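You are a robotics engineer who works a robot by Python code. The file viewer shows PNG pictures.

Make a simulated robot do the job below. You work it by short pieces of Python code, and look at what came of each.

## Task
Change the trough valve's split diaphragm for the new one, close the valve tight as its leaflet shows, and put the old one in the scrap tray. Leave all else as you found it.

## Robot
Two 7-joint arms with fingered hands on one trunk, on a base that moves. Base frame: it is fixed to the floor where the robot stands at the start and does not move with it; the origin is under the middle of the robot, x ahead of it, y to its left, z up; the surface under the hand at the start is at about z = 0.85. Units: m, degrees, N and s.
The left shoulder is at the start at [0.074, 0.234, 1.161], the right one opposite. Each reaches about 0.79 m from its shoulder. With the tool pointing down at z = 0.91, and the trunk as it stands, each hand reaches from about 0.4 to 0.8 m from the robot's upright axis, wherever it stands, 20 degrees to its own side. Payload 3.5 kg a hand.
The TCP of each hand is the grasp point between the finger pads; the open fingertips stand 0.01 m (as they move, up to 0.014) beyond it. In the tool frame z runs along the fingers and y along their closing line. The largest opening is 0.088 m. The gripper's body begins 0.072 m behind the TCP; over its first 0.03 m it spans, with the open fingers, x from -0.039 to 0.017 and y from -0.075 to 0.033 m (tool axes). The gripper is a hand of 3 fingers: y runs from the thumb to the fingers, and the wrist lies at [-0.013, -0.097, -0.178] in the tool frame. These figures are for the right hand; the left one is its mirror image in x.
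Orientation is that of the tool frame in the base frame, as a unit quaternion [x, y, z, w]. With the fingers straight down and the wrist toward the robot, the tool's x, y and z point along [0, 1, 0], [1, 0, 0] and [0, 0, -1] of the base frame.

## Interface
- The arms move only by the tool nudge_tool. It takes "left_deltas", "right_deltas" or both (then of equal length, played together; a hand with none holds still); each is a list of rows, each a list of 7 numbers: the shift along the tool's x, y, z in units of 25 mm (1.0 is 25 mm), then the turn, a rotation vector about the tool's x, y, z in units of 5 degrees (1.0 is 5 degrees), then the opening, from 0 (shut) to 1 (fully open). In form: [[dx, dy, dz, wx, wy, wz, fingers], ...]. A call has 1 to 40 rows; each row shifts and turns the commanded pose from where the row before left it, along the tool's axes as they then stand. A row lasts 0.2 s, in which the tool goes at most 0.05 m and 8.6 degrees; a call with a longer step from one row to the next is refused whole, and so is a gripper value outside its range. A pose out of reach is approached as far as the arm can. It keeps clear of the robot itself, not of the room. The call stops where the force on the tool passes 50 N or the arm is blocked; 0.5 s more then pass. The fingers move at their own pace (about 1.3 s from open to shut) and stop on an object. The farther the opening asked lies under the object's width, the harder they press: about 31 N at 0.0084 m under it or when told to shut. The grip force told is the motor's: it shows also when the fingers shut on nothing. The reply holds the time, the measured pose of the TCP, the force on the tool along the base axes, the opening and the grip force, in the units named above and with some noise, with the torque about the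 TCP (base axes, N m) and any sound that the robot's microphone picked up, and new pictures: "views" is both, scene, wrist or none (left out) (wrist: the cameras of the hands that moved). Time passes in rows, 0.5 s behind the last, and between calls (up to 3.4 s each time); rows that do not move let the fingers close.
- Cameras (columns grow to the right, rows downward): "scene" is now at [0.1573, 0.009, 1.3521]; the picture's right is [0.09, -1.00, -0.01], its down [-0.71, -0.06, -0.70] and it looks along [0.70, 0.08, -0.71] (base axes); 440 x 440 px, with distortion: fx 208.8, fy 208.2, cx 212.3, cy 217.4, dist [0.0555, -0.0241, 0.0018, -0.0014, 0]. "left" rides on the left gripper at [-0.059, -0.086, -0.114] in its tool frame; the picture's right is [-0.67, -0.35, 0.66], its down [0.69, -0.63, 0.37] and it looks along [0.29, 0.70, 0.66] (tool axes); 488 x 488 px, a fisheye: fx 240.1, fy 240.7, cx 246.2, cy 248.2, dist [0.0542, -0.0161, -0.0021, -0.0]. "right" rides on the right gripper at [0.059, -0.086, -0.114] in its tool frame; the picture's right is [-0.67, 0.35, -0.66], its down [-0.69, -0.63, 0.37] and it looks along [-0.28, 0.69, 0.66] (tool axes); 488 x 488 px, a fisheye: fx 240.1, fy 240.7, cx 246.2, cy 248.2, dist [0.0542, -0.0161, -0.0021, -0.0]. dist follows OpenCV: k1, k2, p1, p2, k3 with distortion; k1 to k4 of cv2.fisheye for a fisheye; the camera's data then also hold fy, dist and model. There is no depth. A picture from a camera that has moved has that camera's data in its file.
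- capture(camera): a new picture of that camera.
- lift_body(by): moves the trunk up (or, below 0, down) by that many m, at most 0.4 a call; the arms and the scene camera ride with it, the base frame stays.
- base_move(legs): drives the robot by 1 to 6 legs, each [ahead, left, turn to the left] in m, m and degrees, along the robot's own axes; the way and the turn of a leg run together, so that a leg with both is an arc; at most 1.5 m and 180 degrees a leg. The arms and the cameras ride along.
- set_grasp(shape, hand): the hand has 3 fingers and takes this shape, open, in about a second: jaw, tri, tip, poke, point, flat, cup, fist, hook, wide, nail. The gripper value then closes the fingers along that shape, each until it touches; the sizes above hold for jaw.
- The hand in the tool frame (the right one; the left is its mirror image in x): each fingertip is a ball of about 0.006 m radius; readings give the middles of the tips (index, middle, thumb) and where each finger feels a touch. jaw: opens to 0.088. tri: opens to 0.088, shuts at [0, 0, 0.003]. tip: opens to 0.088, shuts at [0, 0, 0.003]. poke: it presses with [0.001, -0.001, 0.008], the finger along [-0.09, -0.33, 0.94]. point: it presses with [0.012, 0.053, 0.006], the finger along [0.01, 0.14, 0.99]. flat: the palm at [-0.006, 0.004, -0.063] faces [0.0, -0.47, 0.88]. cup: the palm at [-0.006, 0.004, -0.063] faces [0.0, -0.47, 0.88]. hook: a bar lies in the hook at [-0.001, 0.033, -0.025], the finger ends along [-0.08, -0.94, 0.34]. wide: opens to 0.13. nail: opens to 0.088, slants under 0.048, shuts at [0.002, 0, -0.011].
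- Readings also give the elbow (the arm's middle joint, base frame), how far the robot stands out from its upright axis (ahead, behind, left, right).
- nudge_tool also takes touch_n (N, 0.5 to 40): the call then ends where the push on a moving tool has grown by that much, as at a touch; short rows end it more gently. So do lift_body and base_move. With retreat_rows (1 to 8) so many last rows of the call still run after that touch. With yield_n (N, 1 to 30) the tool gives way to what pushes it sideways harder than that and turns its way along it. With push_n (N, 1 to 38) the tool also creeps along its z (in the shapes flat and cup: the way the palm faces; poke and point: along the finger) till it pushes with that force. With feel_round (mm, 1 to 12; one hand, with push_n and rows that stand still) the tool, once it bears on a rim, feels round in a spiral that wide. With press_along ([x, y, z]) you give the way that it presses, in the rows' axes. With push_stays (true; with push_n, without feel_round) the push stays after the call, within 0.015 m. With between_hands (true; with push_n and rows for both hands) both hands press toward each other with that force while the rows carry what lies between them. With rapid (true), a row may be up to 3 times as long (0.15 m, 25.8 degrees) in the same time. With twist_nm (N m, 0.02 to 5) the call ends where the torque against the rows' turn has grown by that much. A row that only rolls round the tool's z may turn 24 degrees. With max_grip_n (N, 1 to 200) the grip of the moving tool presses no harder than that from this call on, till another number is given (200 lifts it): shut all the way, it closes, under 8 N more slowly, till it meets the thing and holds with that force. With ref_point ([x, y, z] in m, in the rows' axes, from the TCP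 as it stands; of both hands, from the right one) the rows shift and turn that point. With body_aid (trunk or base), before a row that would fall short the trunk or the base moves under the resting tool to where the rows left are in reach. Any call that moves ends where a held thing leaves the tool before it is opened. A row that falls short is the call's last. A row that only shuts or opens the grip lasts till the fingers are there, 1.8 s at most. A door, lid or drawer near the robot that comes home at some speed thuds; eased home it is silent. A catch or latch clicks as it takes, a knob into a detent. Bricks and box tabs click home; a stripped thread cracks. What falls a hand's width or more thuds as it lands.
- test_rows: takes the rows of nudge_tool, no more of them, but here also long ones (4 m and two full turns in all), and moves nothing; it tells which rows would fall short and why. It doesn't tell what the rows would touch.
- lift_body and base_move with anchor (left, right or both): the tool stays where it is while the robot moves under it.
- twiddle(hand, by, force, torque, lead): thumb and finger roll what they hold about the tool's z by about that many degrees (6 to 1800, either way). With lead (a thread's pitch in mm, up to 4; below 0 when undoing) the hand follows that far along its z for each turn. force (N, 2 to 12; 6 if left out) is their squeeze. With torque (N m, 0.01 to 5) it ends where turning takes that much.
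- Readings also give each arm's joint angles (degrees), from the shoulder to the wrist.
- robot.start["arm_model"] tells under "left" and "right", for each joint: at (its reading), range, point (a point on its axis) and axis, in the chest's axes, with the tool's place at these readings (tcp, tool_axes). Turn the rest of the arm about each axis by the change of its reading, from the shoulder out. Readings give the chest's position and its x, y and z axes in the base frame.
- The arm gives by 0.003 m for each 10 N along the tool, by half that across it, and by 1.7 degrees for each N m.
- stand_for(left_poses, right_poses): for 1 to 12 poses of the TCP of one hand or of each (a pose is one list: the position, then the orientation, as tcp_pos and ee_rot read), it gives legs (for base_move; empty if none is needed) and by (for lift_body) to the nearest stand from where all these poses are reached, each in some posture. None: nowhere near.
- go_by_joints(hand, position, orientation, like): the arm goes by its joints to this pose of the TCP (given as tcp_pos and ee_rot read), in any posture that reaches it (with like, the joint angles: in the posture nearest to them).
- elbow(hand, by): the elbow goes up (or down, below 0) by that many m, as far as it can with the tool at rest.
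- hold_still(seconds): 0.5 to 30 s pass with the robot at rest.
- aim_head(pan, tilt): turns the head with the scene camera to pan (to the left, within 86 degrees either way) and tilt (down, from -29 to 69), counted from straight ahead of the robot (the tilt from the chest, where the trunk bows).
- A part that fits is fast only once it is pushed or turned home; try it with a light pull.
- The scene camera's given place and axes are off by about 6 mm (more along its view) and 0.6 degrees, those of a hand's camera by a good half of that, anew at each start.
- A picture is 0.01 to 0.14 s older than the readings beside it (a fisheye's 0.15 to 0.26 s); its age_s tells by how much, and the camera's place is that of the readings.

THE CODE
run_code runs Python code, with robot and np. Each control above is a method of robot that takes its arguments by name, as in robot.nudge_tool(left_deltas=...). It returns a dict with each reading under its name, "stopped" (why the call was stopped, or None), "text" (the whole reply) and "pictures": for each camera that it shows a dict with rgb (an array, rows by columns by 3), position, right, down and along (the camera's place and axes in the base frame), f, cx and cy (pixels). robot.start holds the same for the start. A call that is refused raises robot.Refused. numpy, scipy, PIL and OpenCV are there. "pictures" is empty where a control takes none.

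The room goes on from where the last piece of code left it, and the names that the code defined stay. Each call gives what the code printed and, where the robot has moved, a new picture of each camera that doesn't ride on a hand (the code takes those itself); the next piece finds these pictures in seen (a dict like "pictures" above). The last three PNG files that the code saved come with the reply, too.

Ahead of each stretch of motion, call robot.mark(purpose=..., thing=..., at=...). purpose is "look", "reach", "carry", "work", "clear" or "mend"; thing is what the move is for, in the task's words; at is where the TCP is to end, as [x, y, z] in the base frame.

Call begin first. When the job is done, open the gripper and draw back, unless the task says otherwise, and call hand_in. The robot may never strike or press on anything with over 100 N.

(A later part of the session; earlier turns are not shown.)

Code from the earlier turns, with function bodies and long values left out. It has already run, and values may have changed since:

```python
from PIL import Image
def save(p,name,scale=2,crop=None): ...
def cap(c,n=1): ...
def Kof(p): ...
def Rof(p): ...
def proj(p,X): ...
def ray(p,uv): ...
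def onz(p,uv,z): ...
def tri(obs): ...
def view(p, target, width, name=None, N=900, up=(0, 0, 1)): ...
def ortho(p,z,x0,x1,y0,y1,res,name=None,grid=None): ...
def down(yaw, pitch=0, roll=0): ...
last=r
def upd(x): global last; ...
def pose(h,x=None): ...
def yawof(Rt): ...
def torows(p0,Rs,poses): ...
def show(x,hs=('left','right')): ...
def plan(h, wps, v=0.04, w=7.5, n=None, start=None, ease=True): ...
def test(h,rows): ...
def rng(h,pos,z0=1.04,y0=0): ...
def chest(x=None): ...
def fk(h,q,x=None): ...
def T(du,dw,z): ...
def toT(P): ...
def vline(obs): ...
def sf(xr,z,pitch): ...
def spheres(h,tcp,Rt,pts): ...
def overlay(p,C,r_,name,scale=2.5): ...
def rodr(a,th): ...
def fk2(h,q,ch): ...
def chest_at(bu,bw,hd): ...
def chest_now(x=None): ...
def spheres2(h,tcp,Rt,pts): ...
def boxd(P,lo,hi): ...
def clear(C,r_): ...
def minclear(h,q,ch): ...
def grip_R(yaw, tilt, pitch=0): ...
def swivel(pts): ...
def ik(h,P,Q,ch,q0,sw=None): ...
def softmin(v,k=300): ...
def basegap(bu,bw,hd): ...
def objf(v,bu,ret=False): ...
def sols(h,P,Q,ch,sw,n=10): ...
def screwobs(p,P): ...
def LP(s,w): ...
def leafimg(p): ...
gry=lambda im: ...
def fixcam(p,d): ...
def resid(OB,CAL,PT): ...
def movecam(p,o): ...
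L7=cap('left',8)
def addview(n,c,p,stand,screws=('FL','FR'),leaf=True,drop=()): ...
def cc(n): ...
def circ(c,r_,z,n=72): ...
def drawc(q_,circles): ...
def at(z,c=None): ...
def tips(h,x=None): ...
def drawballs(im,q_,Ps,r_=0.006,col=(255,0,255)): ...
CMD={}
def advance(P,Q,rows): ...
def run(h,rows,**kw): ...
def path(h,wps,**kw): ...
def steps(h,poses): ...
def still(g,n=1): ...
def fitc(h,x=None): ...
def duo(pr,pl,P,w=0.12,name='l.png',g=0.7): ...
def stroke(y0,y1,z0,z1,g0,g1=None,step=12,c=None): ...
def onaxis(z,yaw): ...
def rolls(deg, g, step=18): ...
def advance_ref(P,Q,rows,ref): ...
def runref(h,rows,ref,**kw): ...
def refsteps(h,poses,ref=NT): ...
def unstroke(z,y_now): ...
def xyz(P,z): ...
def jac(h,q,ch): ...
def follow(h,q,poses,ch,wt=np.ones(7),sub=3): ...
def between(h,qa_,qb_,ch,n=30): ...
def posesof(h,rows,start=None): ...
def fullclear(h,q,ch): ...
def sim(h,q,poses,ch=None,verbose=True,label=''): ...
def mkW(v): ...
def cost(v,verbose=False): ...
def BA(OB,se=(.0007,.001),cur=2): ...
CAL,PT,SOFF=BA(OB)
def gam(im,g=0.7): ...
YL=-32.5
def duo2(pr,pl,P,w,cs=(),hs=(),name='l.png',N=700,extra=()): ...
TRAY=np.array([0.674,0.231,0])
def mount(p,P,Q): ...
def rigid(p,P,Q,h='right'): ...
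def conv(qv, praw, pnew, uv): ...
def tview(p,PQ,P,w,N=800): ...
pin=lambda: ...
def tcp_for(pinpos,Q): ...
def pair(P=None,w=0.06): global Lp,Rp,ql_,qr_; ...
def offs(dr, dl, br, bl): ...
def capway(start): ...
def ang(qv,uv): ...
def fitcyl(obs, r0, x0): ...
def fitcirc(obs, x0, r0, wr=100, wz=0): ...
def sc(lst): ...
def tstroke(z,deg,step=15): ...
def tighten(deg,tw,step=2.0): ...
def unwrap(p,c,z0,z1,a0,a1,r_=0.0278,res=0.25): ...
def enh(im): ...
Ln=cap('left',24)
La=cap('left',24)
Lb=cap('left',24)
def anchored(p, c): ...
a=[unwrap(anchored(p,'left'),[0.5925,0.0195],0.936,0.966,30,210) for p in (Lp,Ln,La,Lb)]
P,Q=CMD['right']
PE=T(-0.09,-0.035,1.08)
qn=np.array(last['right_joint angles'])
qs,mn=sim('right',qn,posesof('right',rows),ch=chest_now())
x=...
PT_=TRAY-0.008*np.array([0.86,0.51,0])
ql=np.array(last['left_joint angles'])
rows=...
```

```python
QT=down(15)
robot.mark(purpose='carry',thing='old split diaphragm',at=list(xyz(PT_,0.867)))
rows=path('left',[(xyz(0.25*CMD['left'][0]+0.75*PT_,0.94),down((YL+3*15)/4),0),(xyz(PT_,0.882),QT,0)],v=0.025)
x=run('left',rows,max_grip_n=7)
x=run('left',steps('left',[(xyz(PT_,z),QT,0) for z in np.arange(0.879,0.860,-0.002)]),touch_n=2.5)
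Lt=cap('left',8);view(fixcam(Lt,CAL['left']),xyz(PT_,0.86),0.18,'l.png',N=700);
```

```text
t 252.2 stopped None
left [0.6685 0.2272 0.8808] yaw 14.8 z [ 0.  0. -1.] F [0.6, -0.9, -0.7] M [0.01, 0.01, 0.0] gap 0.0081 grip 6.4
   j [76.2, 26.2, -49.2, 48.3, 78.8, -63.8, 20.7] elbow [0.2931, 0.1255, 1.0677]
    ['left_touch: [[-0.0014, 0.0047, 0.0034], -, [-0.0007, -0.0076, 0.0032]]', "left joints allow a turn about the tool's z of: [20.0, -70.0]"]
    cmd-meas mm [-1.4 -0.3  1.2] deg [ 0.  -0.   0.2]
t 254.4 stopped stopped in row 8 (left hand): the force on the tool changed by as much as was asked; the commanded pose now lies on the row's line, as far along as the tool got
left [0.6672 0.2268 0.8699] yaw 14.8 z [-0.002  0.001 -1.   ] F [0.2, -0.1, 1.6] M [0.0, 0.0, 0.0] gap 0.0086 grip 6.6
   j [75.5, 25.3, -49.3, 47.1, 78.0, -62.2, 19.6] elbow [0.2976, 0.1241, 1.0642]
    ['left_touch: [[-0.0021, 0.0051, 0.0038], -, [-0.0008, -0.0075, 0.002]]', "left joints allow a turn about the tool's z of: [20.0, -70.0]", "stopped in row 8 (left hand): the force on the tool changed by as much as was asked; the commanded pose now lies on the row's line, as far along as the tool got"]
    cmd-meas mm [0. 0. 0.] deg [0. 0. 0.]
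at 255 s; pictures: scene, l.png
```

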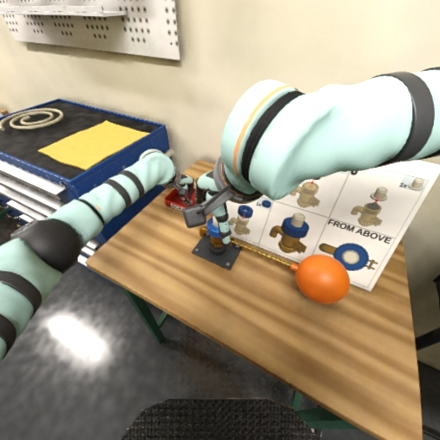

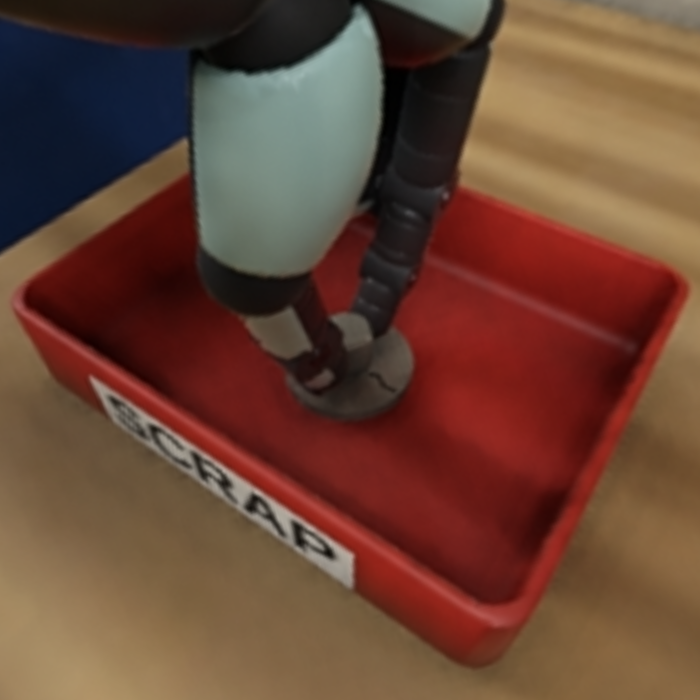

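```python
P,Q=CMD['left'];PE=T(-0.02,0.19,1.06)
robot.mark(purpose='clear',thing='old split diaphragm',at=list(PE))
rows=still(0.3)+path('left',[(xyz(P,0.925),Q,0.35),(PE,down(8),1.0)],v=0.03)+still(1.0,2)
qs,mn=sim('left',np.array(last['left_joint angles']),posesof('left',rows));test('left',rows)
x=run('left',rows,max_grip_n=200);show(x)
Le=cap('left',8);Re=cap('right',8);Se=cap('scene',8)
a=view(fixcam(Le,CAL['left']),xyz(TRAY,0.86),0.25,None,N=700)['rgb'];b=view(fixcam(Re,CAL['right']),T(0.03,0.02,0.92),0.4,None,N=700)['rgb']
Image.fromarray(np.hstack([a,b])).save('l.png');save(Se,'s.png',2.5)
Sc=fixcam(Se,CAL['scene']);print('leaflet/ball check',proj(Sc,T(0.216,-0.38,1.116)),proj(Sc,T(0.068,-0.38,0.852)),proj(Sc,T(0.002,-0.253,0.912)))
```

```text
{'leaf': (0.094, 0), 'wedge': (0.145, 2), 'wall': (0.227, 0), 'post': (0.627, 2), 'coat': (0.609, 5), 'table': (0.027, 0), 'ball': (0.312, 0)} lim 43 sw 71 [ 75.  59. -40.  97. 104. -90.  41.] min|q6| 62
every row is in reach
left fingertips at the last pose, as now bent (base frame): [[0.523, 0.193, 1.056], [0.511, 0.201, 1.109], [0.503, 0.191, 1.057]]
t 259.3 stopped None
left [0.5132 0.192  1.0605] yaw 8.3 z [ 0.002 -0.001 -1.   ] F [-0.3, 0.4, 0.7] M [-0.03, 0.02, -0.02] gap 0.0764 grip 0.0
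   j [74.1, 59.6, -39.1, 98.8, 104.3, -91.4, 43.2] elbow [0.146, 0.2011, 1.1357]
    ['left_mean force: [-0.12, -0.19, -0.16]', 'right_mean force: [0.02, 0.08, -0.08]', "left joints allow a turn about the tool's z of: [80.0, -130.0]"]
    cmd-meas mm [ 1.8  2.4 -0.5] deg [ 0.1  0.1 -0.3]
t 259.3 stopped None
left [0.5132 0.192  1.0605] yaw 8.3 z [ 0.002 -0.001 -1.   ] F [-0.3, 0.4, 0.7] M [-0.03, 0.02, -0.02] gap 0.0764 grip 0.0
   j [74.1, 59.6, -39.1, 98.8, 104.3, -91.4, 43.2] elbow [0.146, 0.2011, 1.1357]
right [ 0.5083 -0.0392  1.0815] yaw 68.6 z [ 0.004 -0.003 -1.   ] F [0.7, 0.4, 0.1] M [0.02, 0.02, -0.01] gap 0.0809 grip 0.0
   j [113.8, 49.8, -74.5, 125.3, 102.7, -90.9, 107.7] elbow [0.6909, -0.3311, 1.283]
leaflet/ball check [[445.9173116  166.71176721]] [[370.96067125 292.58622794]] [[318.98942805 279.73112414]]
at 260 s; pictures: scene, l.png, s.png
```

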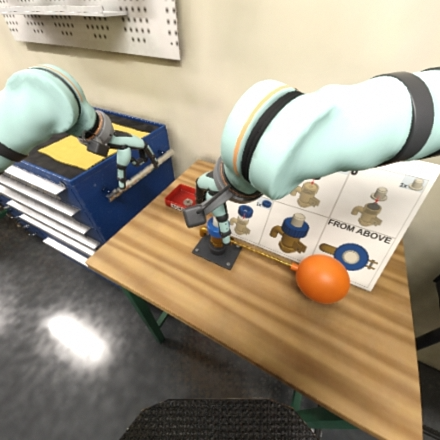

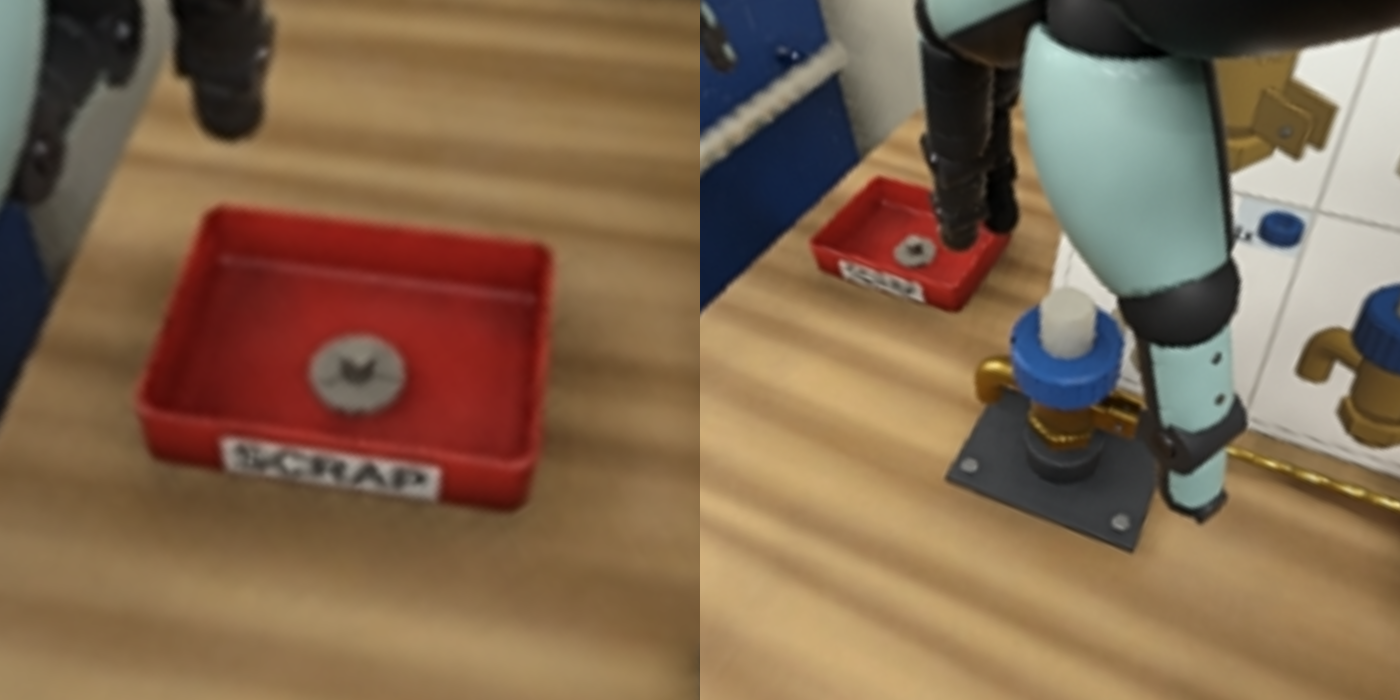

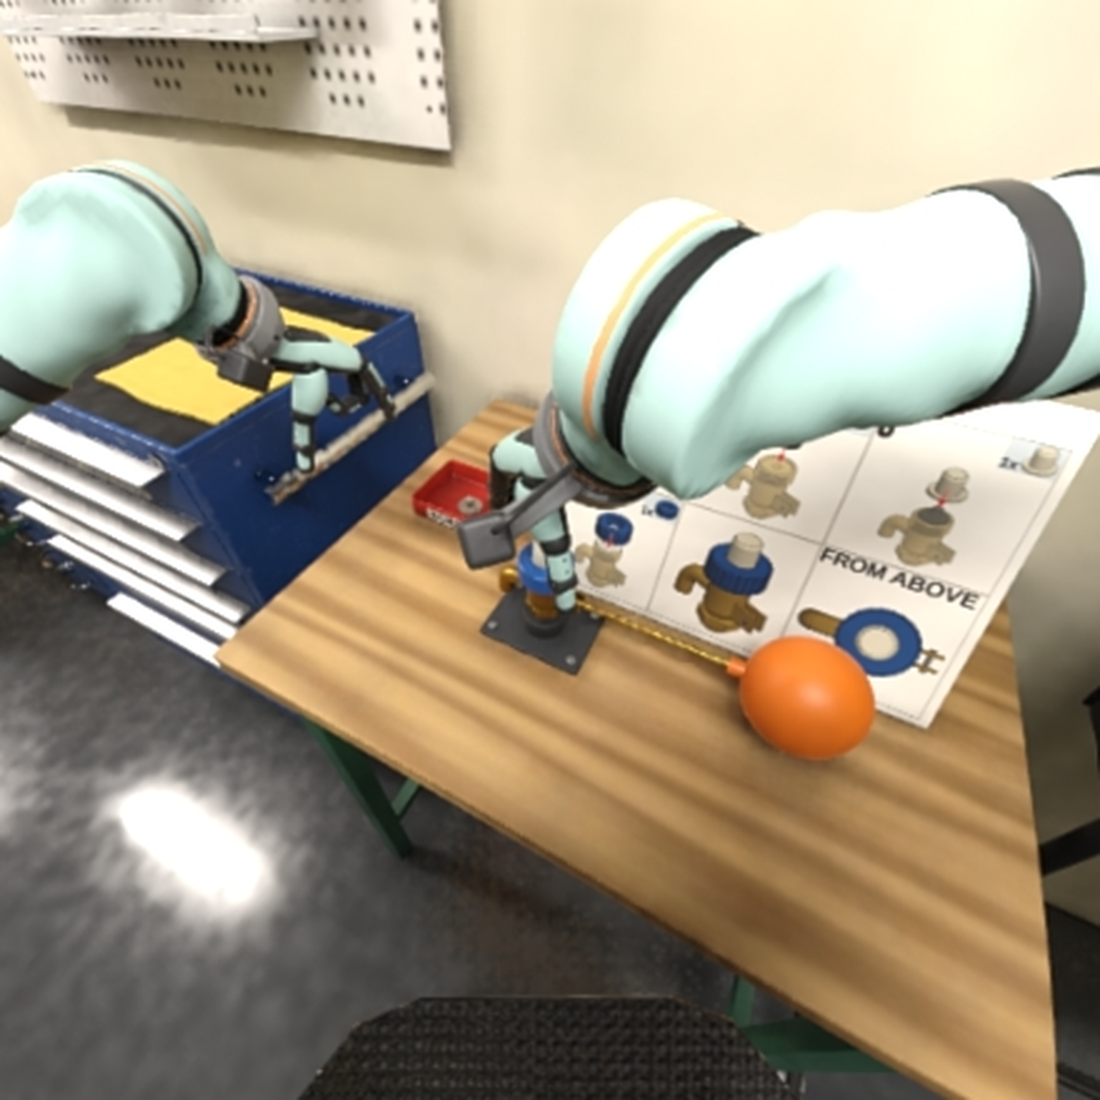

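Request:
hand_in()

```text
Handed in.
```

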